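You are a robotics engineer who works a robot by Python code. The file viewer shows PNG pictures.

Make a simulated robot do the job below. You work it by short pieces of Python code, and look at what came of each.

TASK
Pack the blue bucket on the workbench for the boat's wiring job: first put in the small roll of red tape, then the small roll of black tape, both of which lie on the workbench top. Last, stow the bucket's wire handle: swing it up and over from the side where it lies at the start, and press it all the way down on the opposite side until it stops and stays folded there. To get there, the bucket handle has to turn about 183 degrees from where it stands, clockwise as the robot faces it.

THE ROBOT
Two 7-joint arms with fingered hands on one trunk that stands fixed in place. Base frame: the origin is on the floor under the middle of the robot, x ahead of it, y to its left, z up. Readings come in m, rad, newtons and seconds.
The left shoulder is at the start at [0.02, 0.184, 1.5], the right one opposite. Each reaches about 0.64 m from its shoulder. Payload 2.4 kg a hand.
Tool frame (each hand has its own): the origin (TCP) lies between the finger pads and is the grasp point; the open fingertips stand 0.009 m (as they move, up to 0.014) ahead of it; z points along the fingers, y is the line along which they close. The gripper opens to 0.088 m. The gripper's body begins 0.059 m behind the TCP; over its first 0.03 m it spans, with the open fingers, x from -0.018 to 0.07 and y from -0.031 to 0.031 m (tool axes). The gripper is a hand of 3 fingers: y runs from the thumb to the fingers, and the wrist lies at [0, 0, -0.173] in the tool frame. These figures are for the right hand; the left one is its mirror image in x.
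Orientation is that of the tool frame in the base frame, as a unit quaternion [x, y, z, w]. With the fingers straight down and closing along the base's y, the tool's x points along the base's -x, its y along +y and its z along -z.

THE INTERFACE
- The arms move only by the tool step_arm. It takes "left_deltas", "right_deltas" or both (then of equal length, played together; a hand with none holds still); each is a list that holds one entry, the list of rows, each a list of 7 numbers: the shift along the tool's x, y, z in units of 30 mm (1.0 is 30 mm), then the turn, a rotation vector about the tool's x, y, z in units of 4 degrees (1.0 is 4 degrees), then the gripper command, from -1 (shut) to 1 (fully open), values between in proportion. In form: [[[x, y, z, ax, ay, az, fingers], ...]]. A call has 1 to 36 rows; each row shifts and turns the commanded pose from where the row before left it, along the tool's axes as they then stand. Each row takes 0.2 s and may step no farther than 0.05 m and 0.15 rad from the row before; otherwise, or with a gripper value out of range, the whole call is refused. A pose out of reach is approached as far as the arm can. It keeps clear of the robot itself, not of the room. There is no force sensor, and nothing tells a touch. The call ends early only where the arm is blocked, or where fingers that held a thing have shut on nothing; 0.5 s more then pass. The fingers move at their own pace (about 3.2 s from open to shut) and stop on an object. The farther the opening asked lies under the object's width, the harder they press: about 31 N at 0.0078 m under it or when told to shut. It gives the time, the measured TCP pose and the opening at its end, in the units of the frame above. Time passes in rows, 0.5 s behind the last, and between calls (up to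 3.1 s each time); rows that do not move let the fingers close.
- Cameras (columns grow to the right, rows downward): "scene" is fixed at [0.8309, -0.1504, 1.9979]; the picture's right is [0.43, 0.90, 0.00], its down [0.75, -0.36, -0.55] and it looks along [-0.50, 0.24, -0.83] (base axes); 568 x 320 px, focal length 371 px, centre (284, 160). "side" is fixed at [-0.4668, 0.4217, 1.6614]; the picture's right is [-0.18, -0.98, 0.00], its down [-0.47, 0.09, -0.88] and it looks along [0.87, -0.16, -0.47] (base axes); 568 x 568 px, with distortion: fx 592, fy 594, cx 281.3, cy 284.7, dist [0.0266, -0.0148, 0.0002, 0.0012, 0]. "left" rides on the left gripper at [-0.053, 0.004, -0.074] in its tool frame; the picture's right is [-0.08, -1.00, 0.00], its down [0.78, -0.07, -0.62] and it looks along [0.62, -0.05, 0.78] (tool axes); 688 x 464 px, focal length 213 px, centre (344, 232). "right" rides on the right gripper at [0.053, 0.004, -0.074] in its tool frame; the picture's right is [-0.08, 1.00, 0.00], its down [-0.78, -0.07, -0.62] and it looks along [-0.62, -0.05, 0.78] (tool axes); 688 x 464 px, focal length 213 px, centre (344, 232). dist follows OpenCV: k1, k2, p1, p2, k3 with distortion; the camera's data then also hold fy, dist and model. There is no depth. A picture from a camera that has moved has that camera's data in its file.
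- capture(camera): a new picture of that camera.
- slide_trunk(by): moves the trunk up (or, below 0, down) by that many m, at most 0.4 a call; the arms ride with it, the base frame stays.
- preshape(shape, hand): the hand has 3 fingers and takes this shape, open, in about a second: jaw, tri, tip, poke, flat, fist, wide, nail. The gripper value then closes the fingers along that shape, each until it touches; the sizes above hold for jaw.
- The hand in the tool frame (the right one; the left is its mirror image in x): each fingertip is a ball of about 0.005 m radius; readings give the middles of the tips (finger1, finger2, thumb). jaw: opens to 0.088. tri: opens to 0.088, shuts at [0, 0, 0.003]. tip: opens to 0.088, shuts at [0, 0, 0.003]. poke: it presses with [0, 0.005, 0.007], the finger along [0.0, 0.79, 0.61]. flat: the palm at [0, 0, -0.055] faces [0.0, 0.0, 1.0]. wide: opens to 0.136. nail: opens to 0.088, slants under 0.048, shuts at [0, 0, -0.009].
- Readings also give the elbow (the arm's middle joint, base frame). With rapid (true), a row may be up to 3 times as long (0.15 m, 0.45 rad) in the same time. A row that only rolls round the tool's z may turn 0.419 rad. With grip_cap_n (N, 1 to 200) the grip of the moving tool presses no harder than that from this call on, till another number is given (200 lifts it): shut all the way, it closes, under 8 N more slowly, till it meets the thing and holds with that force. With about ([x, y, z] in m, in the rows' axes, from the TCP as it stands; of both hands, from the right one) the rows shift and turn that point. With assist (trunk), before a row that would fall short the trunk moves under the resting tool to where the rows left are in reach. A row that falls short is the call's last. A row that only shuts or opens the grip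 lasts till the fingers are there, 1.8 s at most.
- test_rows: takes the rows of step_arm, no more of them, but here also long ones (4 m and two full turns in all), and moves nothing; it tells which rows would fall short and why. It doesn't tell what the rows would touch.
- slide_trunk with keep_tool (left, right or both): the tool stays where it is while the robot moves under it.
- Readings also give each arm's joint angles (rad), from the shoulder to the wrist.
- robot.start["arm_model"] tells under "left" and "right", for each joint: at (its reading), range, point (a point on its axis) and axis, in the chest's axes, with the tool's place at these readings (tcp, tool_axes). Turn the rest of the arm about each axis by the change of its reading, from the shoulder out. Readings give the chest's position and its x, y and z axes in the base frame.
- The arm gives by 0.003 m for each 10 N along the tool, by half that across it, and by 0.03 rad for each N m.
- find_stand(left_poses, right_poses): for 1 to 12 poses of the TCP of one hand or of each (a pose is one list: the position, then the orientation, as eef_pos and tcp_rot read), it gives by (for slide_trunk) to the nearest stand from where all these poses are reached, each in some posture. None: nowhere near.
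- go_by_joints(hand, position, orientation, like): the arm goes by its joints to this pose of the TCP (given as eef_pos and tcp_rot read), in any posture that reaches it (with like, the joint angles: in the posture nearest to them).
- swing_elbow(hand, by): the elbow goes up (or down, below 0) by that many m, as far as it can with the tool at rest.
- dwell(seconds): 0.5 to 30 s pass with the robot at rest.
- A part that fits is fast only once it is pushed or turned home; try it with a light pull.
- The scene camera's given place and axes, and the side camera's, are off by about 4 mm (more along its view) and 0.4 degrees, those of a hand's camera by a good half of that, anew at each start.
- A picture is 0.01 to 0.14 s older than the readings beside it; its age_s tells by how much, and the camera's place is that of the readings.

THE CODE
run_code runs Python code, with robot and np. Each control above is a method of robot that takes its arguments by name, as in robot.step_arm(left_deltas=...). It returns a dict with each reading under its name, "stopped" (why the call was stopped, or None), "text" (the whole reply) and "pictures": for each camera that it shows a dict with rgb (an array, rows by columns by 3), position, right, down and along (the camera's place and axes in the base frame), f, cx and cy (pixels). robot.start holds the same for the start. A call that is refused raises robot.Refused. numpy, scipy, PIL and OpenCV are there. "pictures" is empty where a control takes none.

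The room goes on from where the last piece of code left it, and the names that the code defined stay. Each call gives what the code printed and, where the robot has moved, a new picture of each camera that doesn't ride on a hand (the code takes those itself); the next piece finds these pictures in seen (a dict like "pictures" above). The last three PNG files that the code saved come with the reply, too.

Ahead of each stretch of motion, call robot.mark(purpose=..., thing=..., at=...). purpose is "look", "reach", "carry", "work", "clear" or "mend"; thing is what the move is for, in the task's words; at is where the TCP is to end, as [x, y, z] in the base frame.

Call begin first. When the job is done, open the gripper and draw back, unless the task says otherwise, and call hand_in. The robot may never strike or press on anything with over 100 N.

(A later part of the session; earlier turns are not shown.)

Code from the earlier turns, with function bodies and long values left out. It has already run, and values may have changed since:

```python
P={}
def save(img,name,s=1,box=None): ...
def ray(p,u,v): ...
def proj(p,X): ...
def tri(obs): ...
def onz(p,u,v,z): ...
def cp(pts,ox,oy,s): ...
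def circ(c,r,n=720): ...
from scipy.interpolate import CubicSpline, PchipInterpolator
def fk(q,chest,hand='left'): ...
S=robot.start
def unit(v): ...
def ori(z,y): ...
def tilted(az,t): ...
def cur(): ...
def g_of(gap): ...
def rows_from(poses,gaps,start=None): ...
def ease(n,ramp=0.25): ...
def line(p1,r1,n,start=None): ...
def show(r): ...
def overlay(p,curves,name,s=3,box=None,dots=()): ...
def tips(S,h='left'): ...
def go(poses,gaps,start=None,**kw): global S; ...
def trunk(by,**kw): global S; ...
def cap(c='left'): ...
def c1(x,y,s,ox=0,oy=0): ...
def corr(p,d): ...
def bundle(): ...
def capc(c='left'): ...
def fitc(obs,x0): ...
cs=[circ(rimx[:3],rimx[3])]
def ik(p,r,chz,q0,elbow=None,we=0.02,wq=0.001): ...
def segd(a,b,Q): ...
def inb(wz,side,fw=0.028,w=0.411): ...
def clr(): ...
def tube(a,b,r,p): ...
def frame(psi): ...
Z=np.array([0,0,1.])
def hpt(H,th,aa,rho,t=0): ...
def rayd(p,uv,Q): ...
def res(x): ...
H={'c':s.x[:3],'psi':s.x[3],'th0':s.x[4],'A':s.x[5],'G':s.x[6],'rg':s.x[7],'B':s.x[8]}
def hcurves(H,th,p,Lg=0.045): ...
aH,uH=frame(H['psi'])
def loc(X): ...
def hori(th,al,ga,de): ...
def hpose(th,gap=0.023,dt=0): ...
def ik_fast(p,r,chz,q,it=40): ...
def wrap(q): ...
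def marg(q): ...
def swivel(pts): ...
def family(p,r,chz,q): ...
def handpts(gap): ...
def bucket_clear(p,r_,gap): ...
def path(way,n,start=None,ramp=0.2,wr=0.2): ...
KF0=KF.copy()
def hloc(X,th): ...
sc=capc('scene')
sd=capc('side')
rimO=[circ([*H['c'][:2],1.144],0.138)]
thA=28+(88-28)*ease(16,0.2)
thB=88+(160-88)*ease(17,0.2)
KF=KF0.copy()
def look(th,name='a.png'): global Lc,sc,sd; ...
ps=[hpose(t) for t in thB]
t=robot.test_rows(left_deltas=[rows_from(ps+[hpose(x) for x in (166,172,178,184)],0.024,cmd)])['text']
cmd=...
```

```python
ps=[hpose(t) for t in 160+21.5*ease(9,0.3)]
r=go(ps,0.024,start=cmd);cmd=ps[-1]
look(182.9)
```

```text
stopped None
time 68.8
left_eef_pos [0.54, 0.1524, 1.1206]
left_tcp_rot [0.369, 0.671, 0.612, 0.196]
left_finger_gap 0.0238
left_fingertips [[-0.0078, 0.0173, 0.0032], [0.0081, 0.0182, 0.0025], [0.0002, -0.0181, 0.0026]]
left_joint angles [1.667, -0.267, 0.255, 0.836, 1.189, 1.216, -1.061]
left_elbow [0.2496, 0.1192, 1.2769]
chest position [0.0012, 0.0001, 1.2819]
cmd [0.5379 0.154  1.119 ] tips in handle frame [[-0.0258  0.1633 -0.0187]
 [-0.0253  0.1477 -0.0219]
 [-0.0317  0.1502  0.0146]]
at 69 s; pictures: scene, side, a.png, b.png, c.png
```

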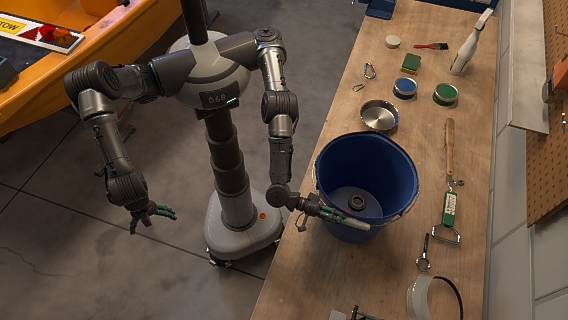

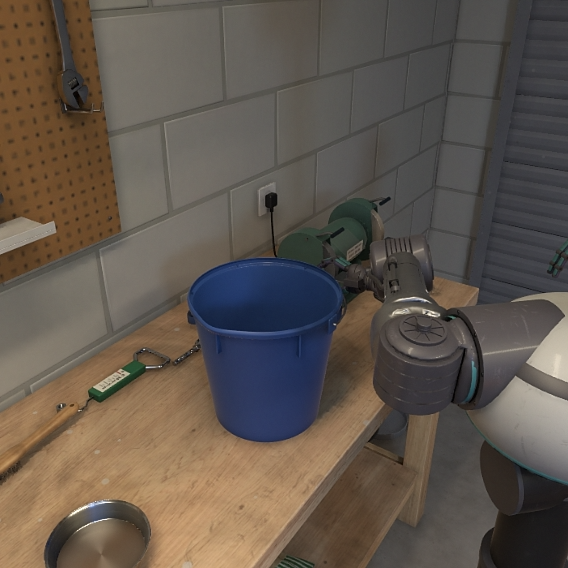

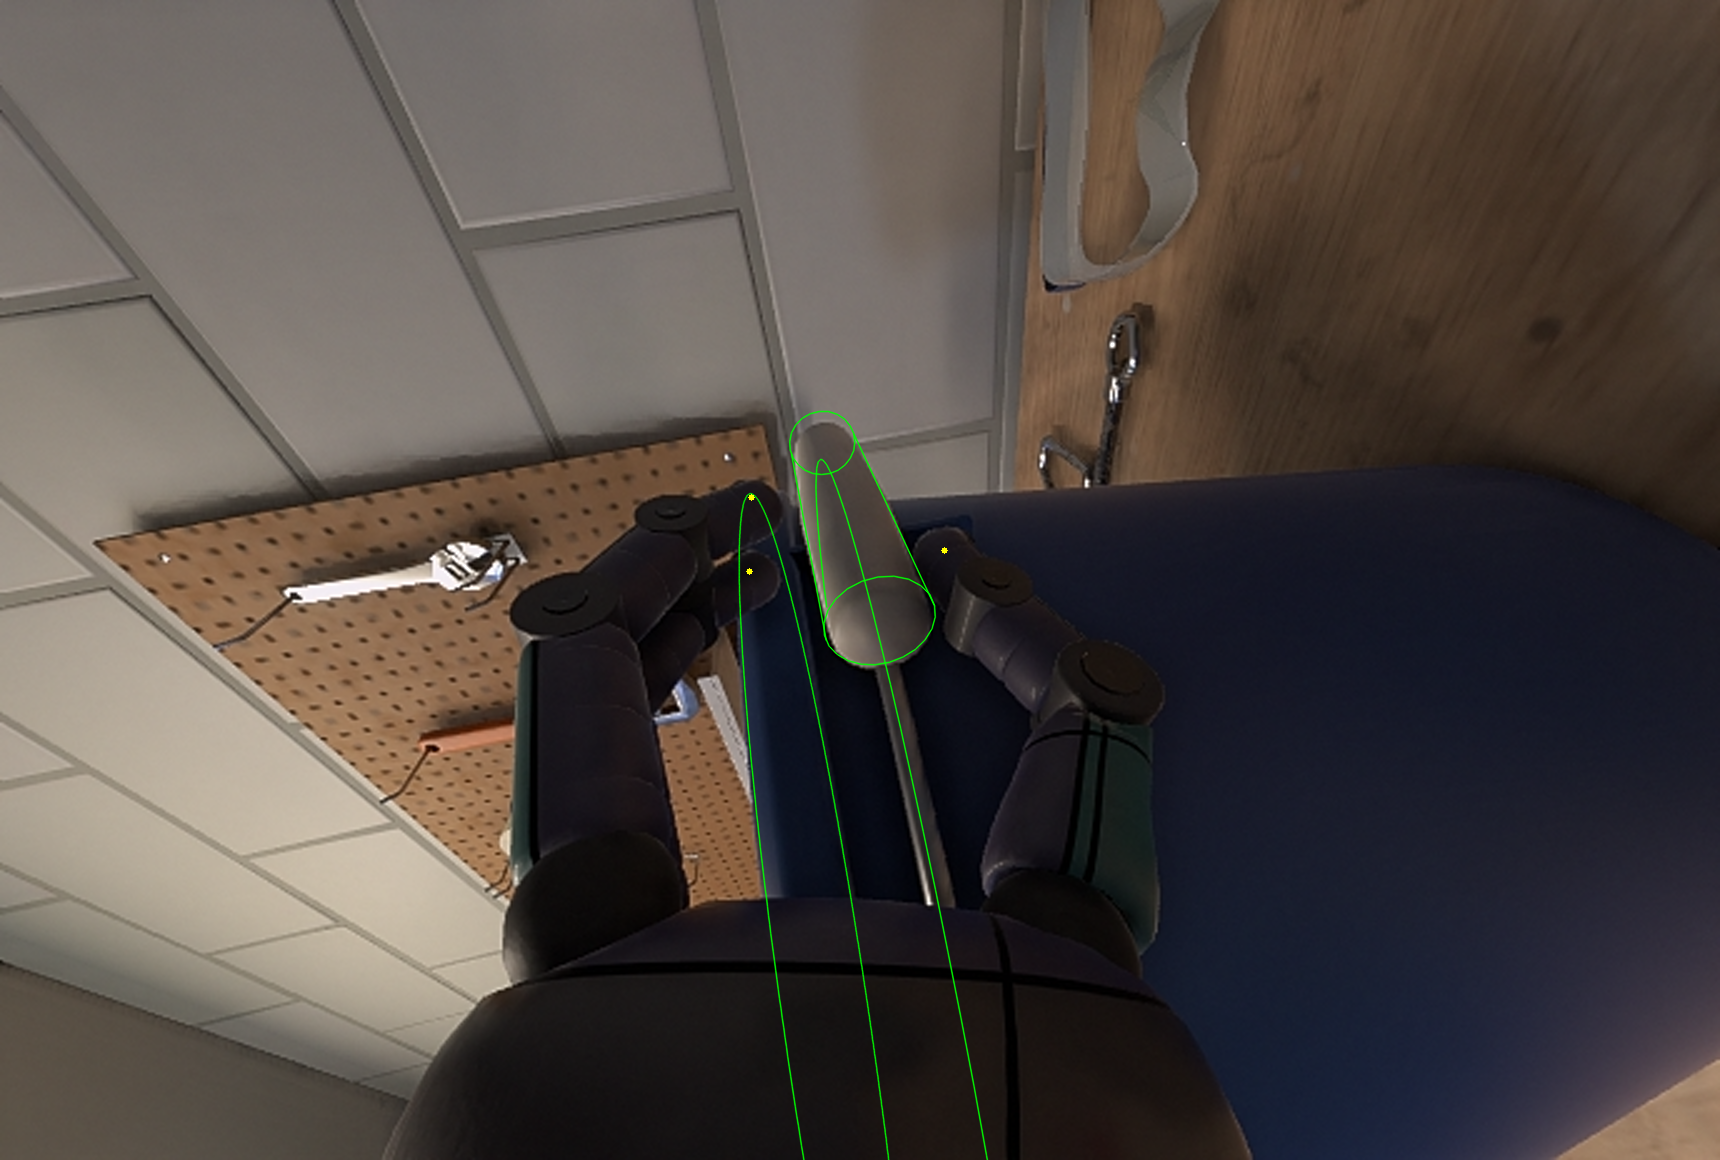

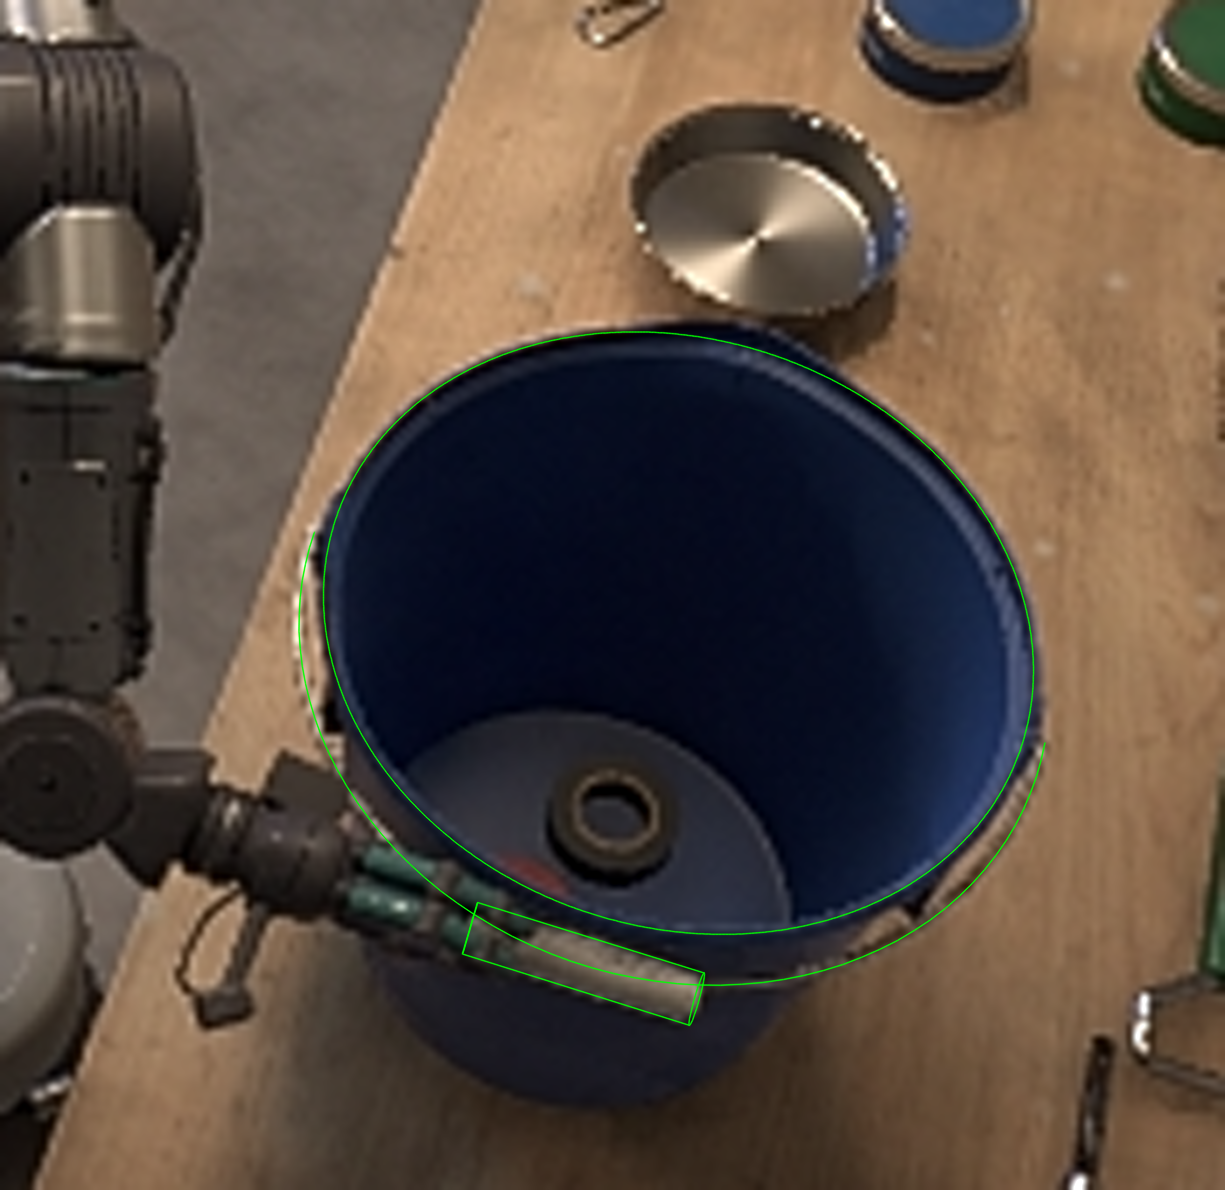

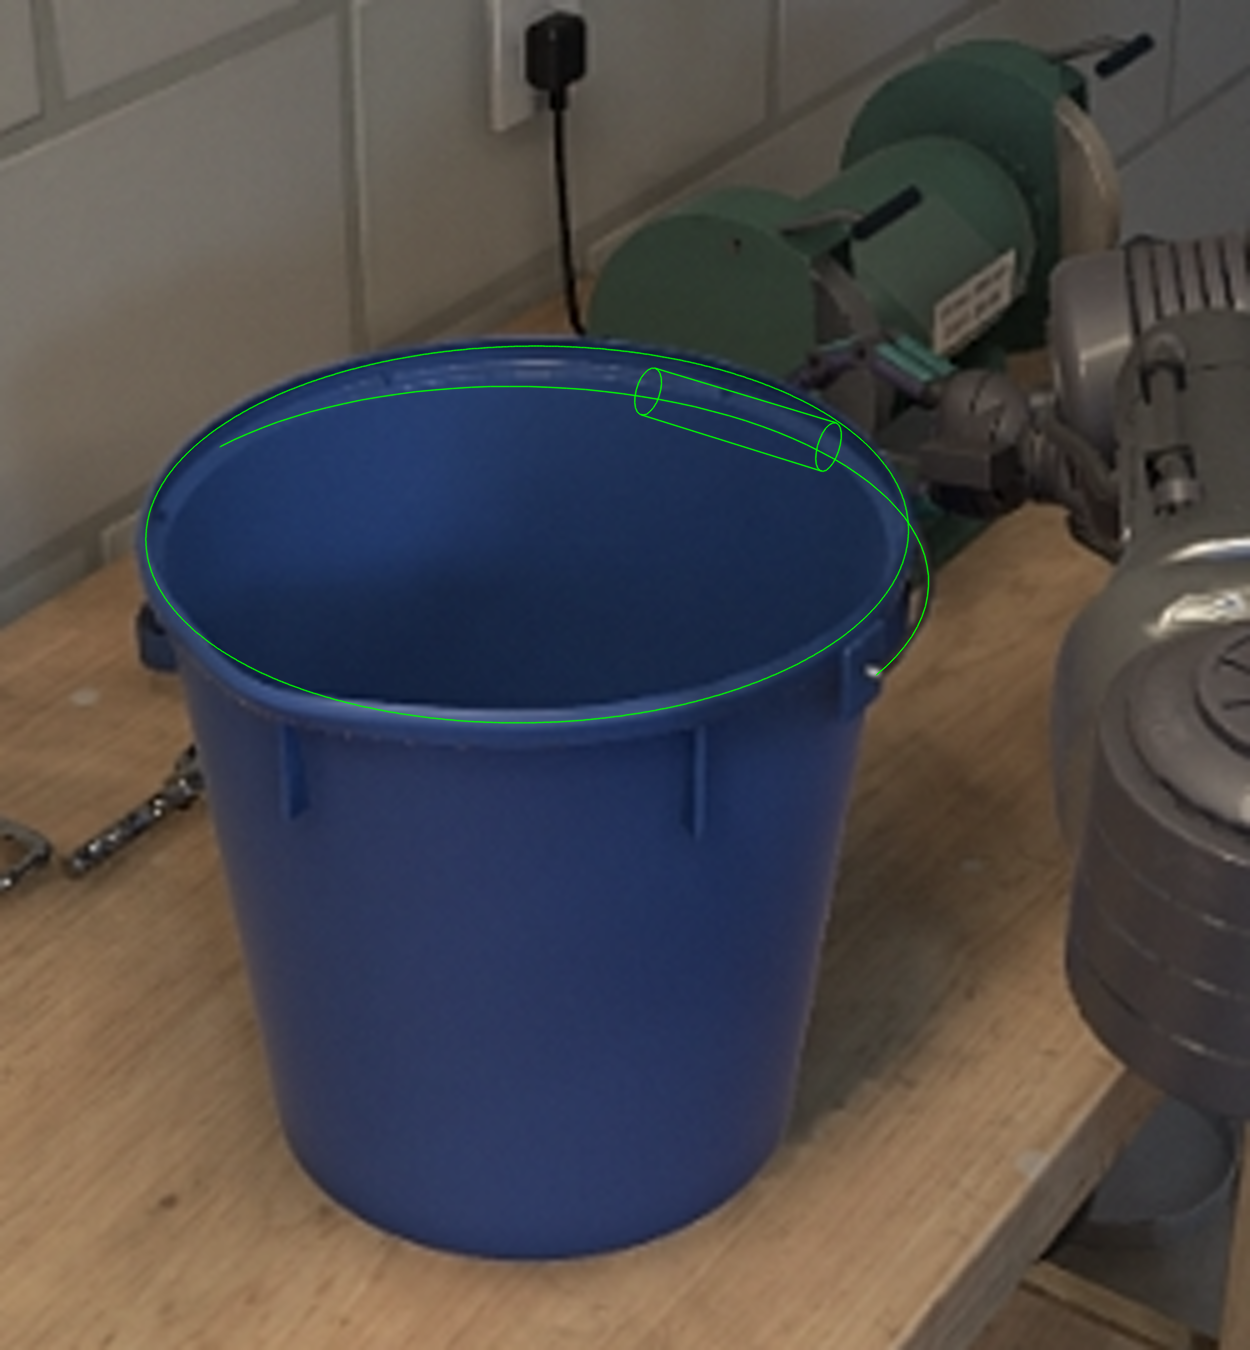

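```python
p1=cmd[0]+np.array([0,0,-0.008])+0.001*uH
robot.mark(purpose='work',thing="bucket's wire handle",at=list(map(float,p1)))
ps=line(p1,cmd[1],5,start=cmd)
scPrev=sc
r=go(ps,0.024,start=cmd);cmd=ps[-1]
look(182.9)
```

```text
stopped None
time 70.3
left_eef_pos [0.5365, 0.1534, 1.1122]
left_tcp_rot [0.372, 0.671, 0.611, 0.194]
left_finger_gap 0.0247
left_fingertips [[-0.0078, 0.0173, 0.0032], [0.0081, 0.0182, 0.0025], [-0.0001, -0.0198, 0.0033]]
left_joint angles [1.639, -0.267, 0.25, 0.82, 1.183, 1.216, -1.058]
left_elbow [0.2503, 0.1145, 1.2735]
chest position [0.0011, 0.0, 1.282]
cmd [0.5372 0.1547 1.111 ] tips in handle frame [[-0.0275  0.1607 -0.0101]
 [-0.027   0.1451 -0.0134]
 [-0.0331  0.1474  0.025 ]]
at 70 s; pictures: scene, side, a.png, b.png, c.png
```

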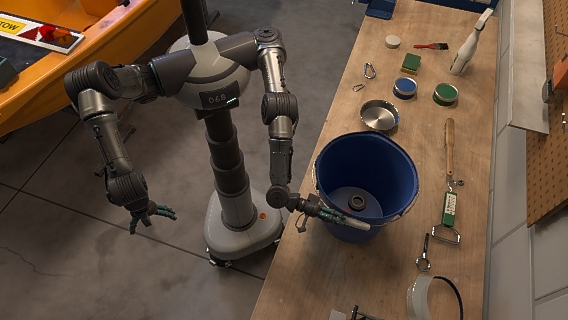

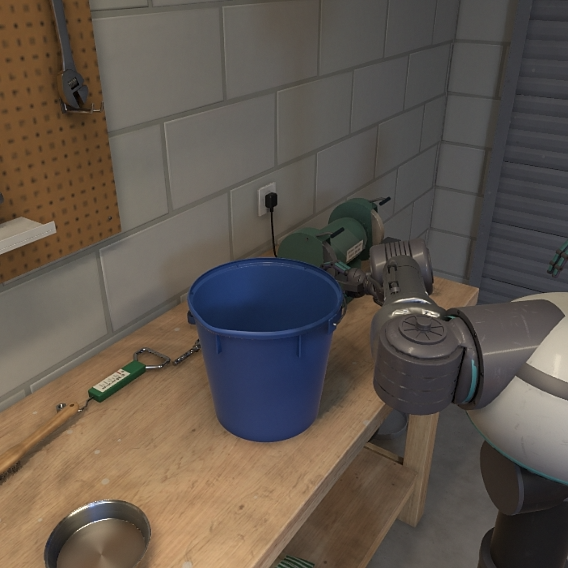

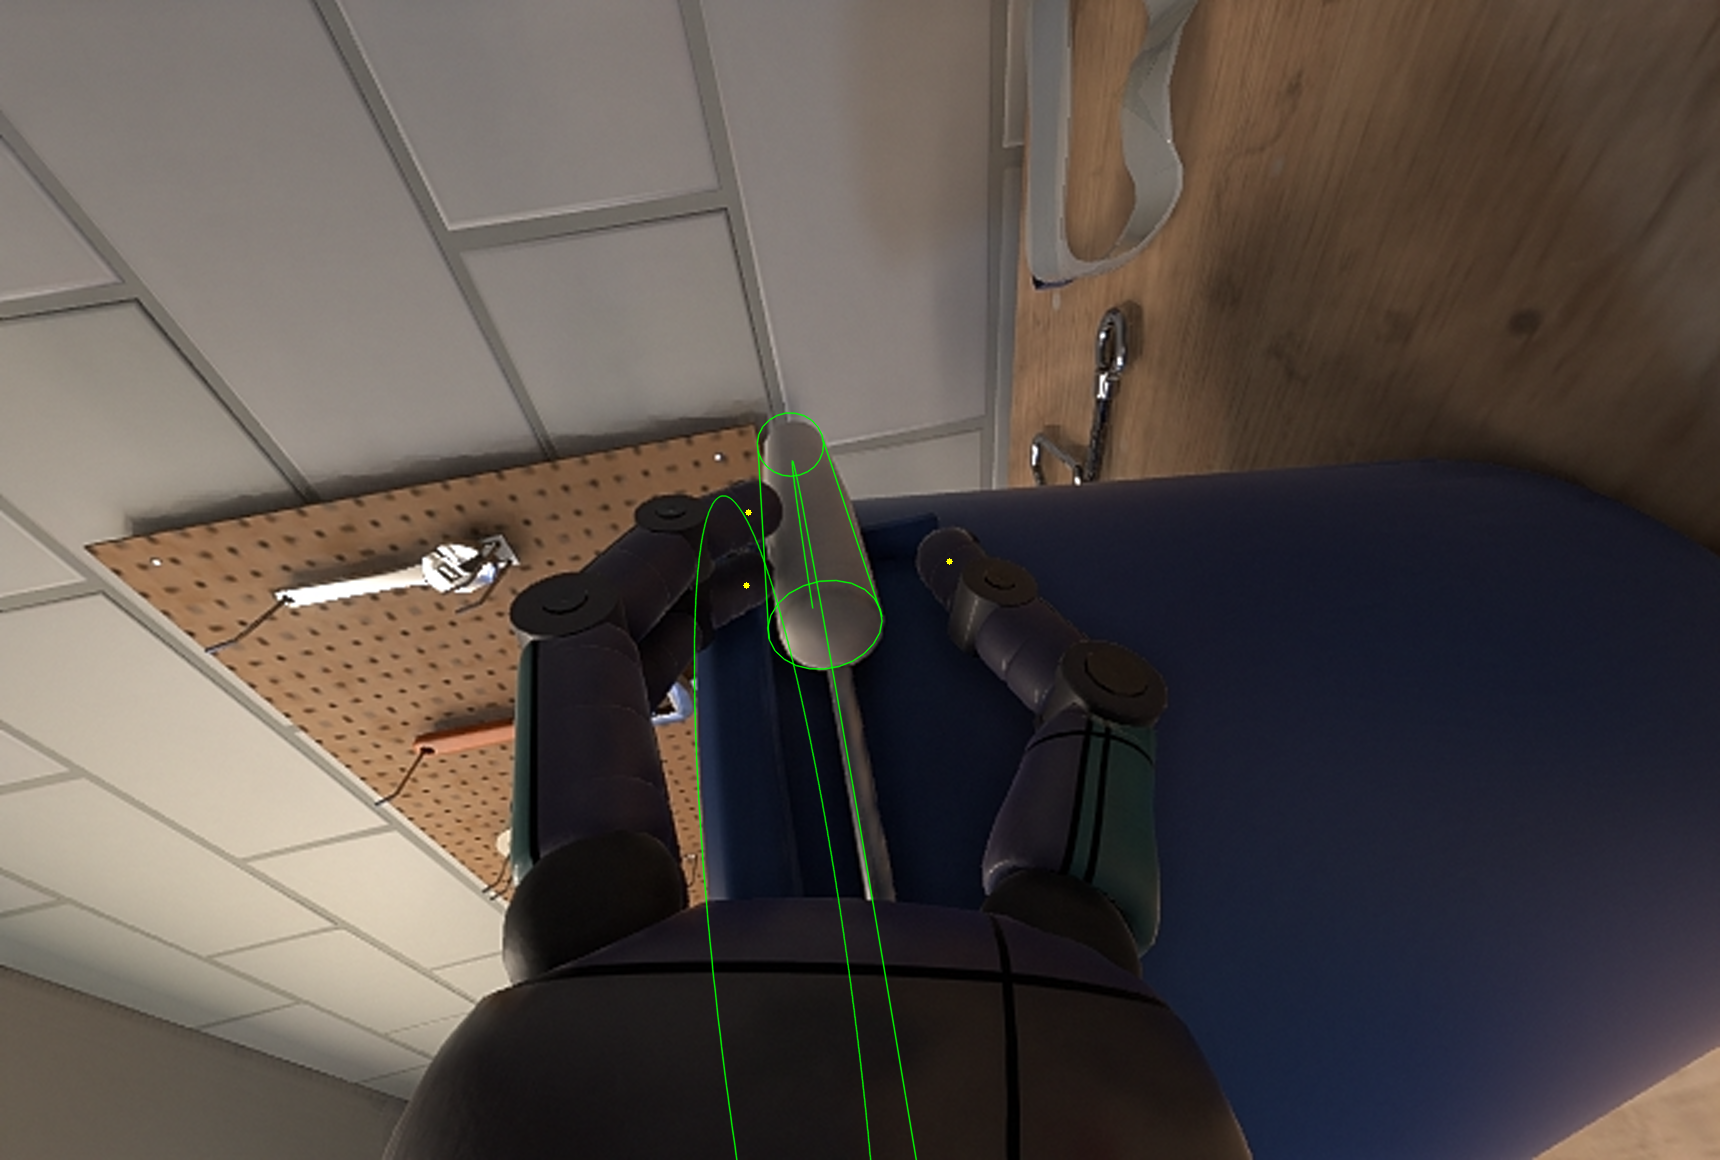

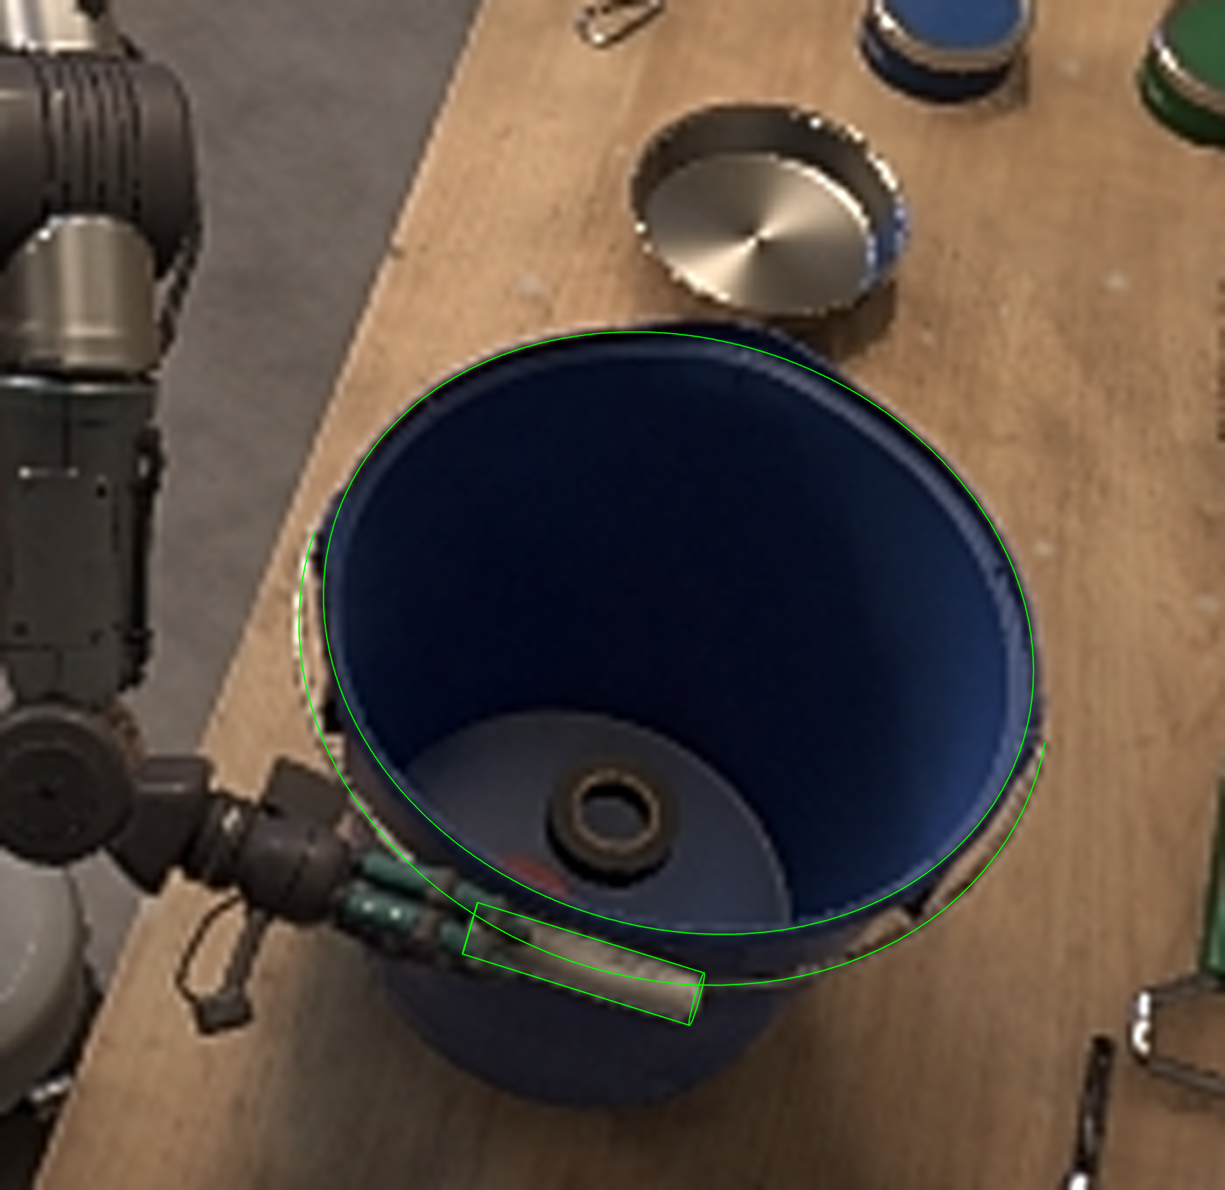

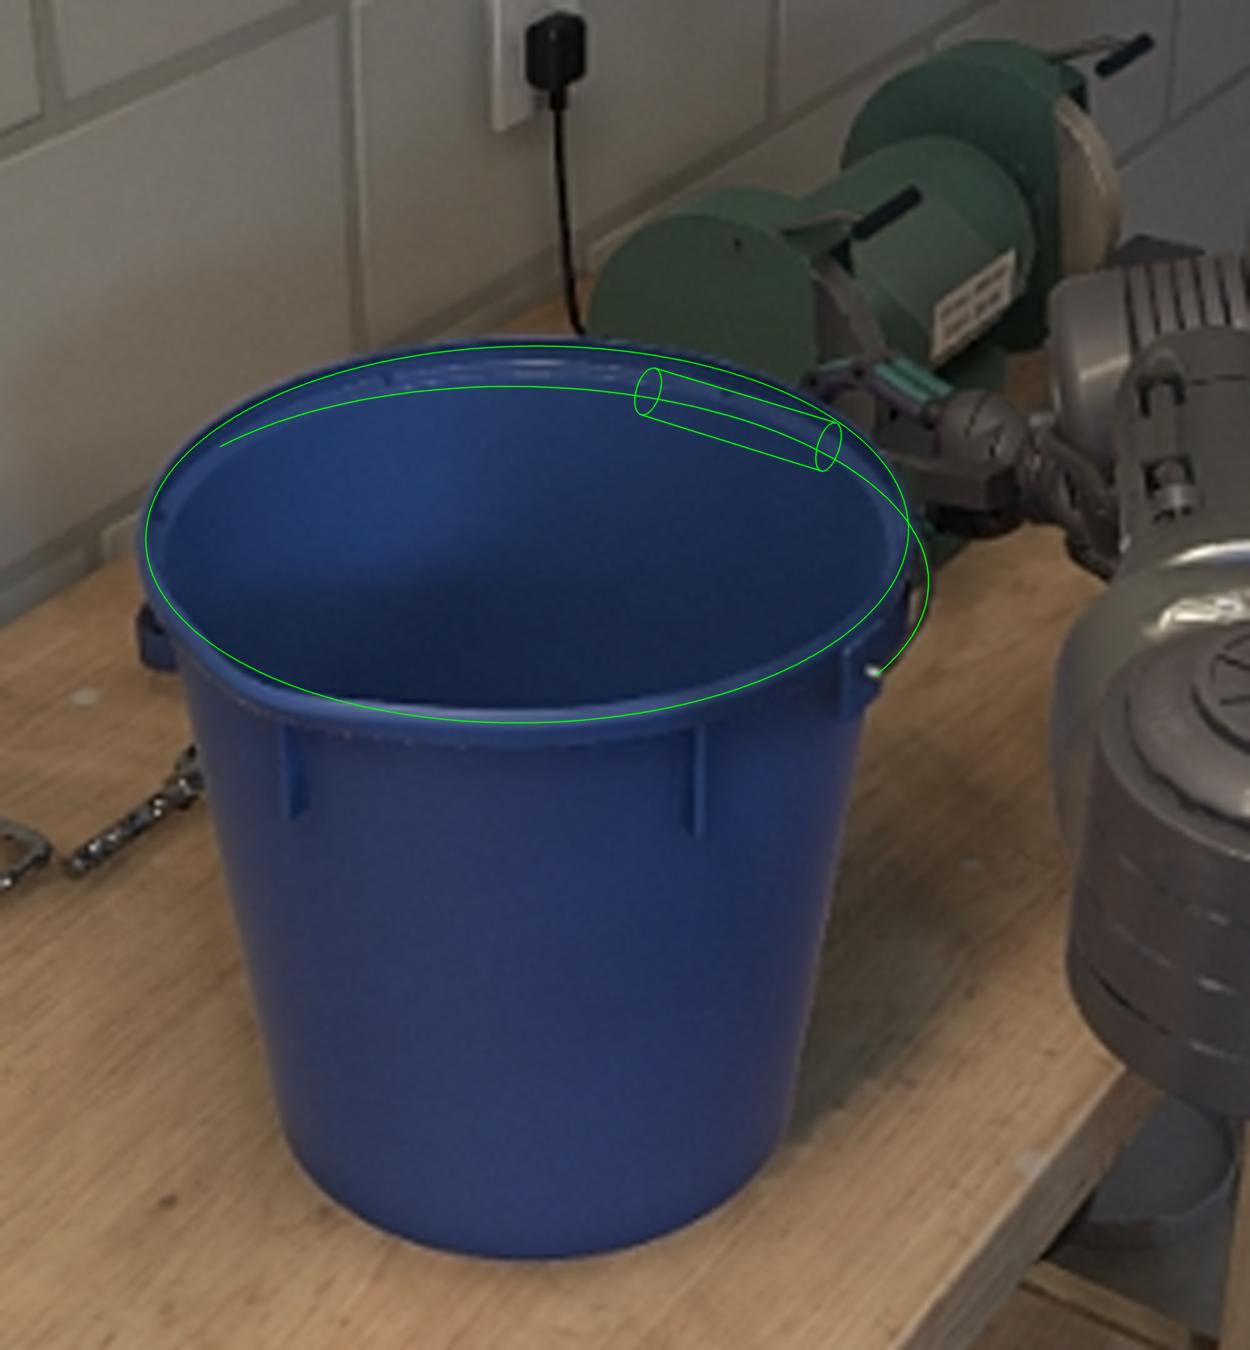

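```python
def br(im,g=0.5): return (255*(im/255.)**g).astype(np.uint8)
save(br(Lc['rgb']),'a.png',9,(250,160,410,290))
d_=np.abs(sc['rgb'].astype(int)-scPrev['rgb'].astype(int)).clip(0,63).astype(np.uint8)*4
save(d_,'b.png',6,(270,115,445,255))
```

```text
at 70 s; pictures: a.png, b.png
```

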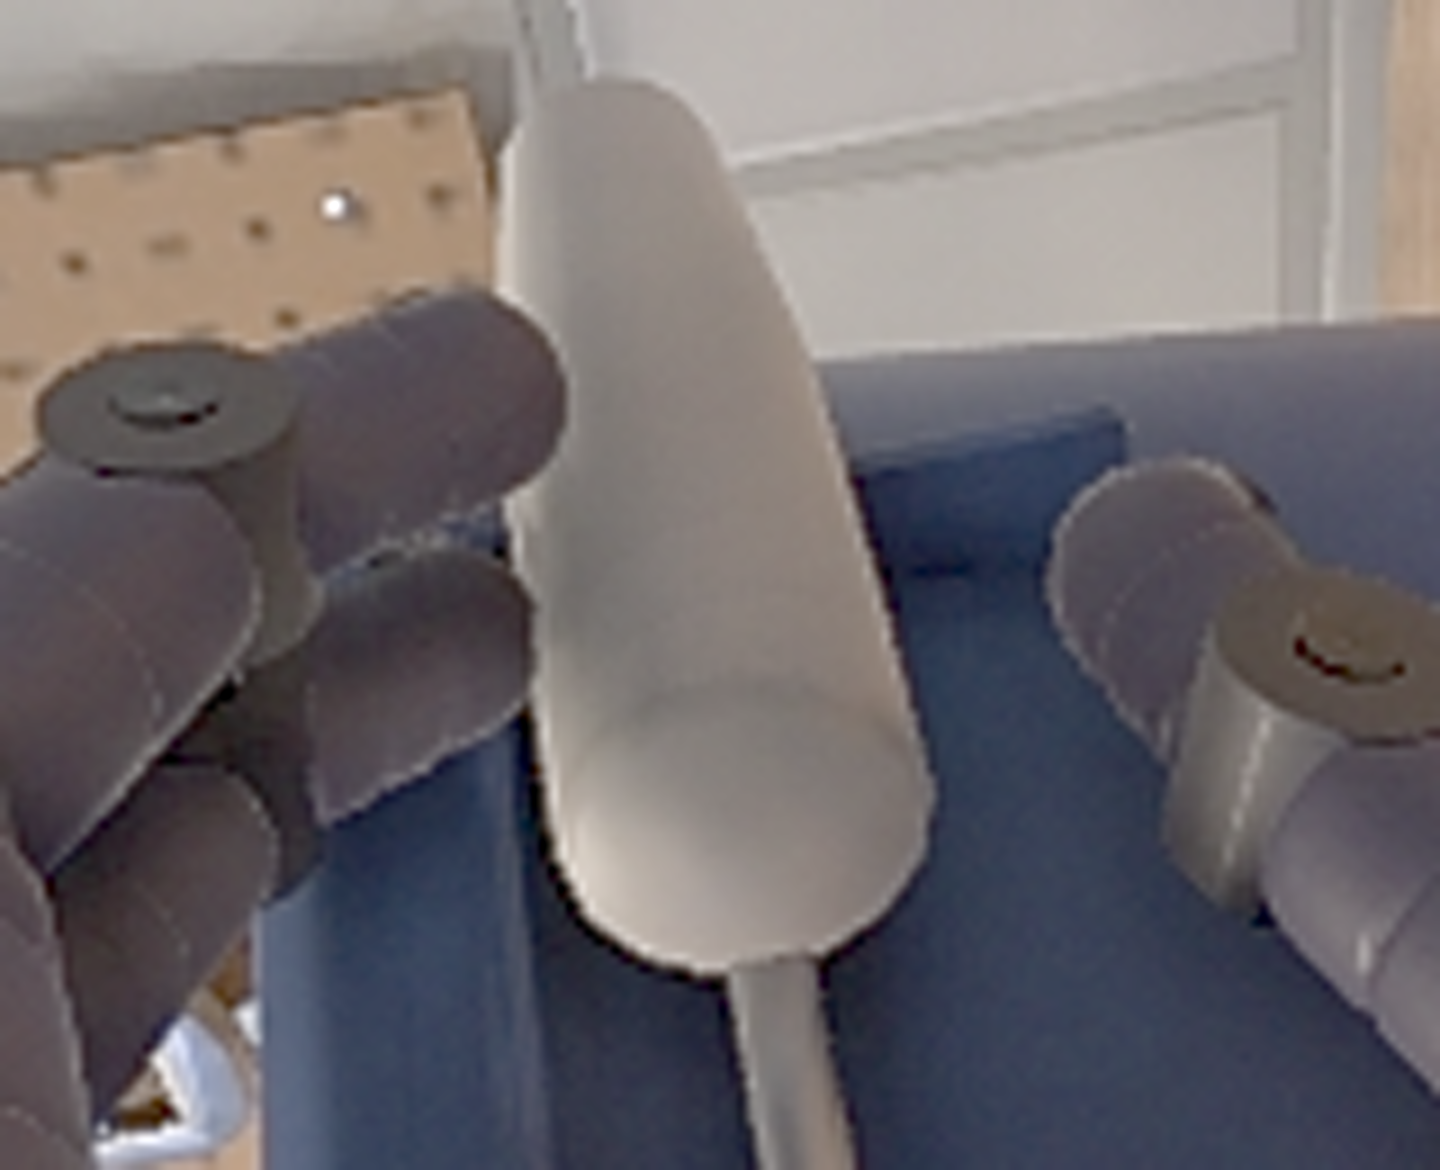

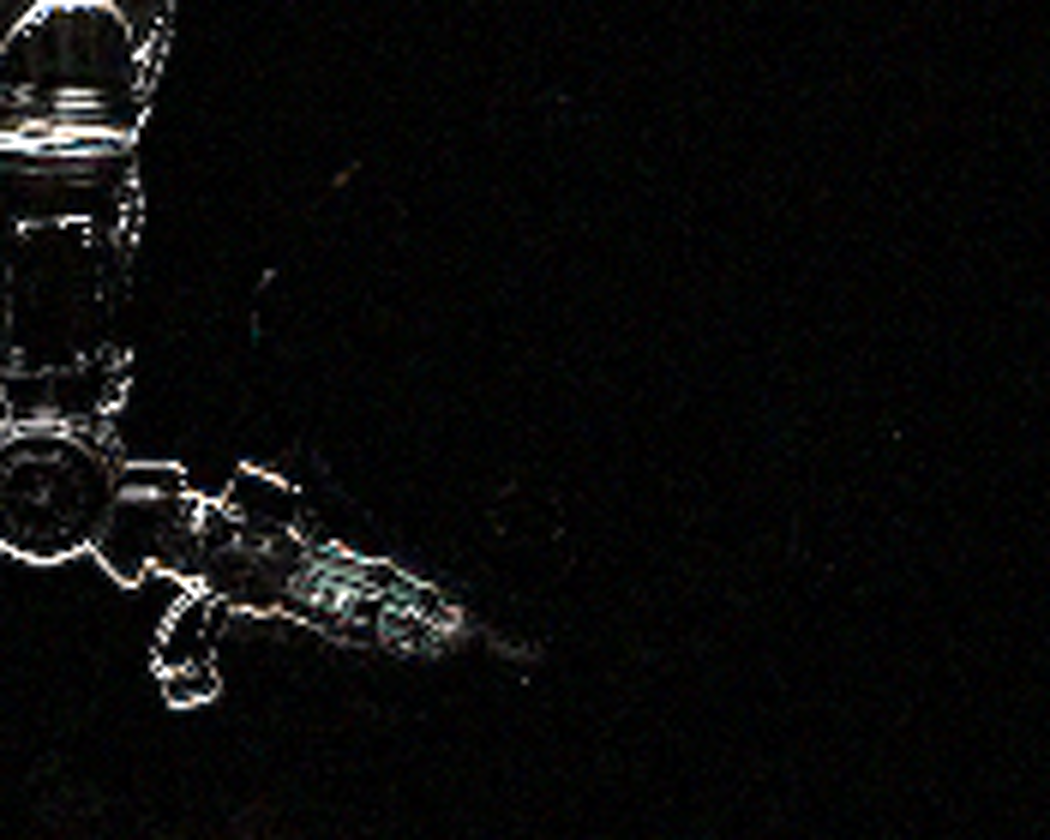

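```python
p1=cmd[0]+np.array([0,0,-0.0015])
robot.mark(purpose='work',thing="bucket's wire handle",at=list(map(float,p1)))
ps=line(p1,cmd[1],2,start=cmd)
scPrev=sc;sdPrev=sd
r=go(ps,0.024,start=cmd);cmd=ps[-1]
Lc=capc();sc=capc('scene');sd=capc('side')
print(hloc(tips(S),182.9))
save(br(Lc['rgb']),'a.png',9,(250,160,410,290))
def dif(a,b): return np.abs(a['rgb'].astype(int)-b['rgb'].astype(int)).clip(0,63).astype(np.uint8)*4
save(dif(sc,scPrev),'b.png',6,(270,115,445,255))
save(dif(sd,sdPrev),'c.png',4,(160,190,410,460))
```

```text
stopped None
time 71.2
left_eef_pos [0.5364, 0.153, 1.1113]
left_tcp_rot [0.372, 0.671, 0.612, 0.193]
left_finger_gap 0.0246
left_fingertips [[-0.0078, 0.0173, 0.0032], [0.0084, 0.019, 0.0044], [-0.0001, -0.0198, 0.0033]]
left_joint angles [1.639, -0.267, 0.248, 0.826, 1.182, 1.218, -1.052]
left_elbow [0.2503, 0.1145, 1.2735]
chest position [0.0011, -0.0001, 1.282]
[[-0.0279  0.161  -0.0092]
 [-0.0254  0.1453 -0.013 ]
 [-0.0335  0.1476  0.0259]]
at 71 s; pictures: scene, side, a.png, b.png, c.png
```

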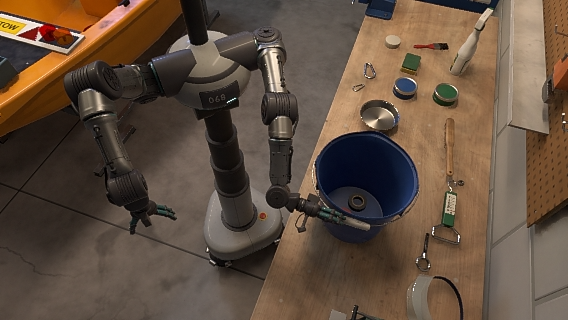

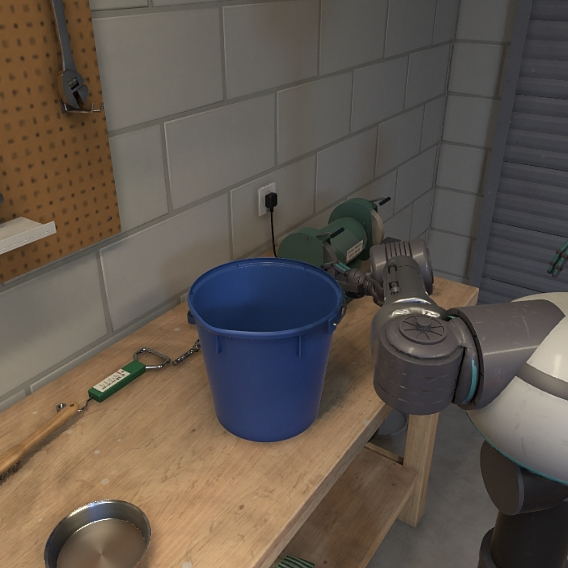

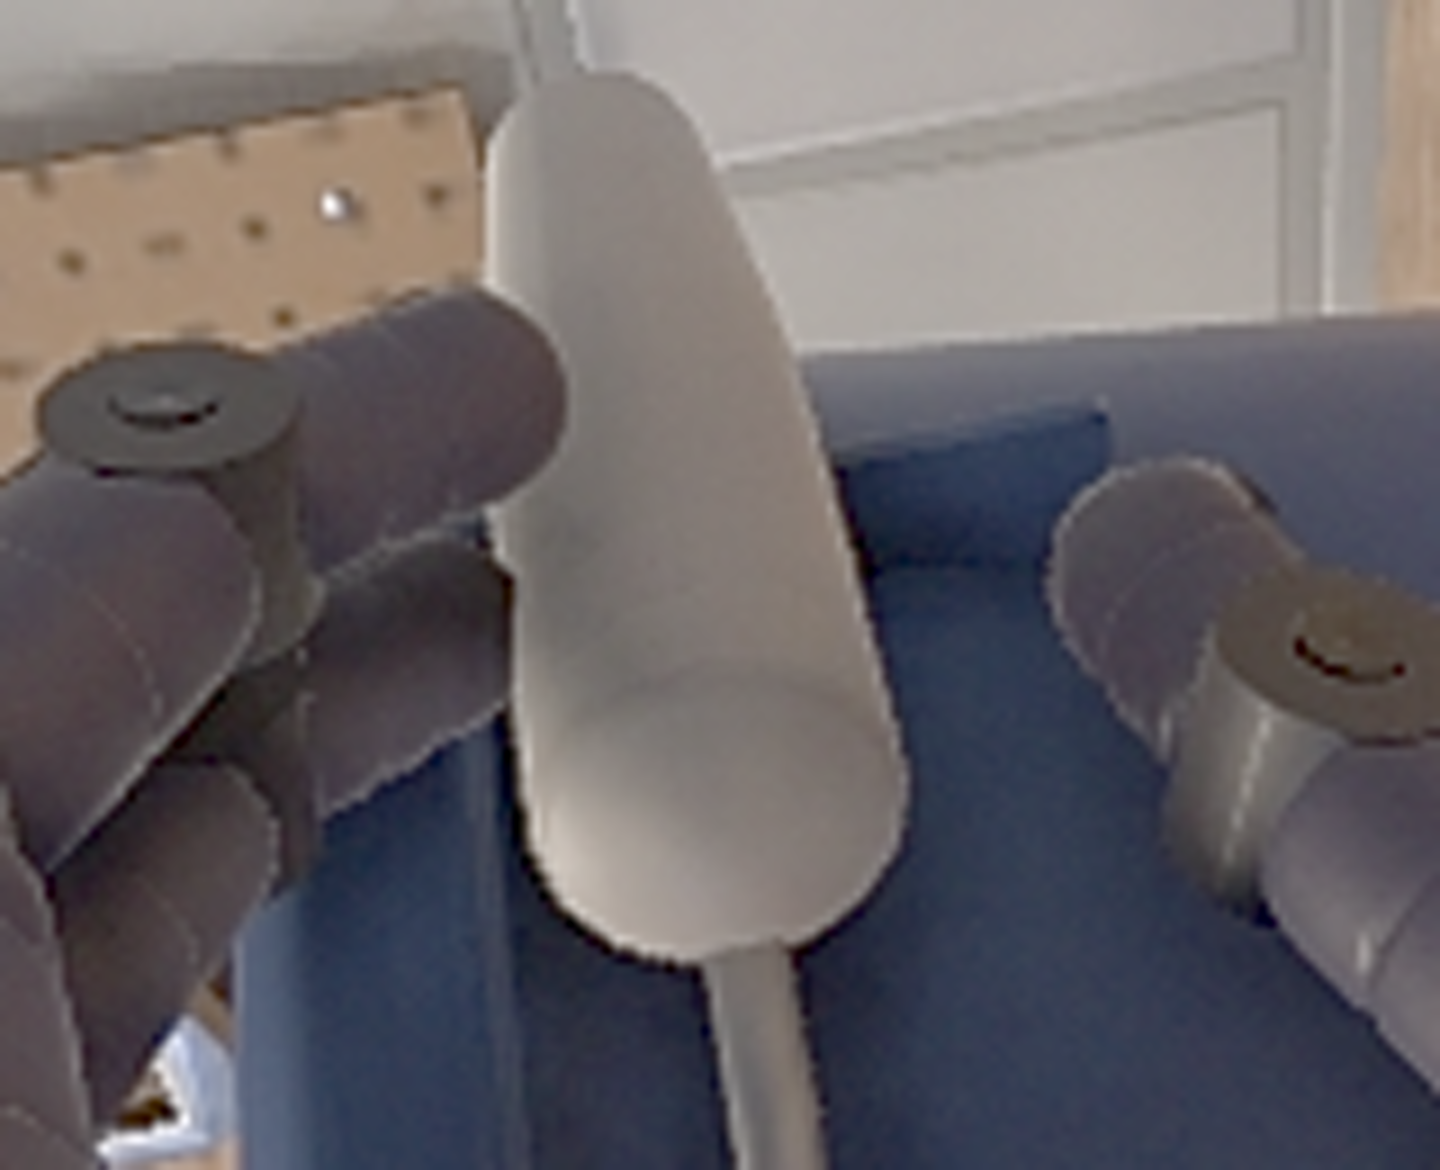

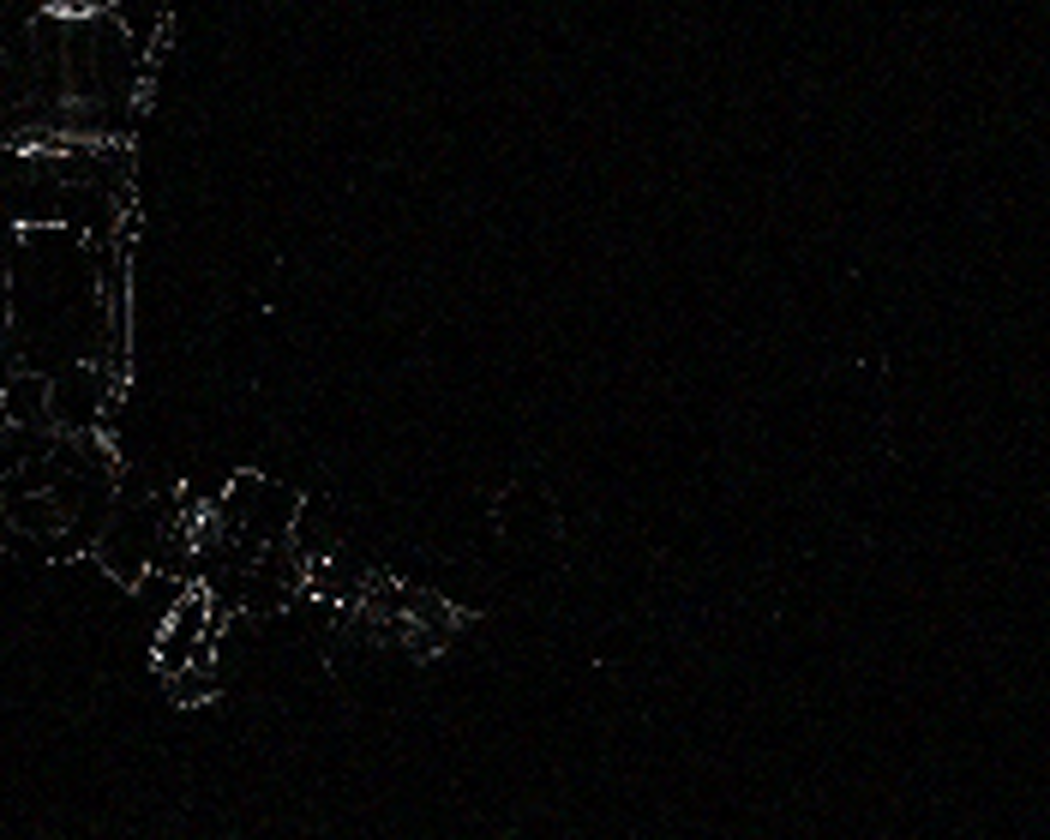

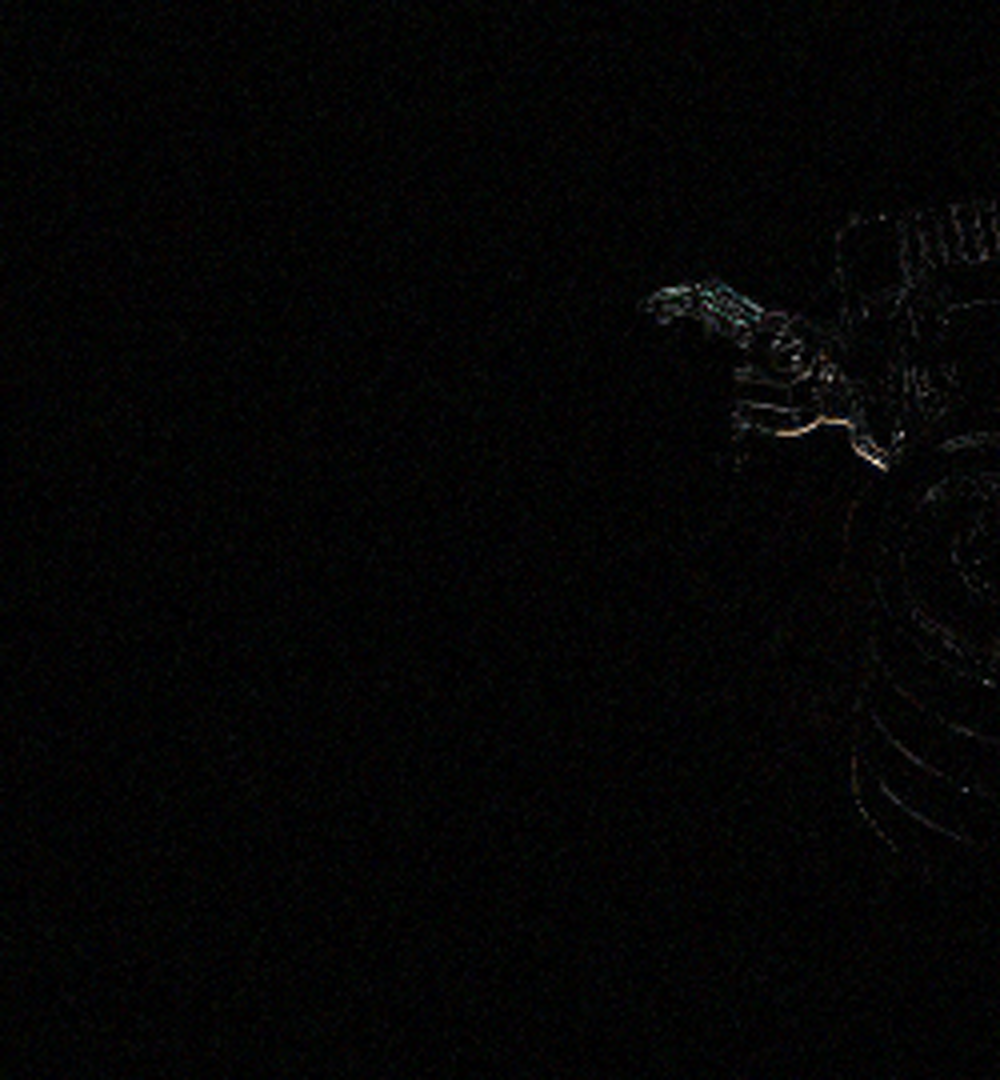

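```python
p0,r0=cmd
way=[(p0+0.006*Z-0.002*aH-0.001*uH,r0),(p0+0.012*Z-0.04*aH-0.006*uH,r0),(p0+0.05*Z-0.12*aH-0.008*uH,r0)]
ps=path(way,13,start=cmd,ramp=0.35)
gs=[0.088]*13
print([bucket_clear(*pr,min(0.088,0.024+0.0055*(i+1)))[0] for i,pr in enumerate(ps)])
t=robot.test_rows(left_deltas=[rows_from(ps,gs,cmd)])['text'];print(t)
if t.startswith('every'):
    robot.mark(purpose='clear',thing="bucket's wire handle",at=list(map(float,ps[-1][0])))
    r=go(ps,gs,start=cmd);cmd=ps[-1]
    Lc=capc();sc=capc('scene');sd=capc('side')
    overlay(Lc,hcurves(H,np.radians(182.9),Lc,0.0425),'a.png',2)
    overlay(sc,cs+hcurves(H,np.radians(182.9),sc,0.0425),'b.png',7,(270,85,445,255))
    save(dif(sc,P['scene']),'c.png',3)
```

```text
[0.0055, 0.0068, 0.0107, 0.017, 0.0247, 0.0329, 0.0422, 0.0524, 0.0618, 0.0676, 0.0719, 0.0748, 0.0756]
every row is in reach
left fingertips at the last pose, as now bent (base frame): [[0.47, 0.059, 1.176], [0.461, 0.072, 1.181], [0.456, 0.066, 1.143]]
stopped None
time 74.3
left_eef_pos [0.4581, 0.0631, 1.1621]
left_tcp_rot [0.372, 0.672, 0.611, 0.193]
left_finger_gap 0.0879
left_fingertips [[-0.0077, 0.0496, 0.0042], [0.0084, 0.0493, 0.0045], [0.0, -0.0507, 0.0026]]
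left_joint angles [1.876, -0.307, 0.682, 1.253, 1.108, 1.665, -0.998]
left_elbow [0.2414, 0.098, 1.3273]
chest position [0.0016, 0.0002, 1.2791]
at 74 s; pictures: scene, side, a.png, b.png, c.png
```

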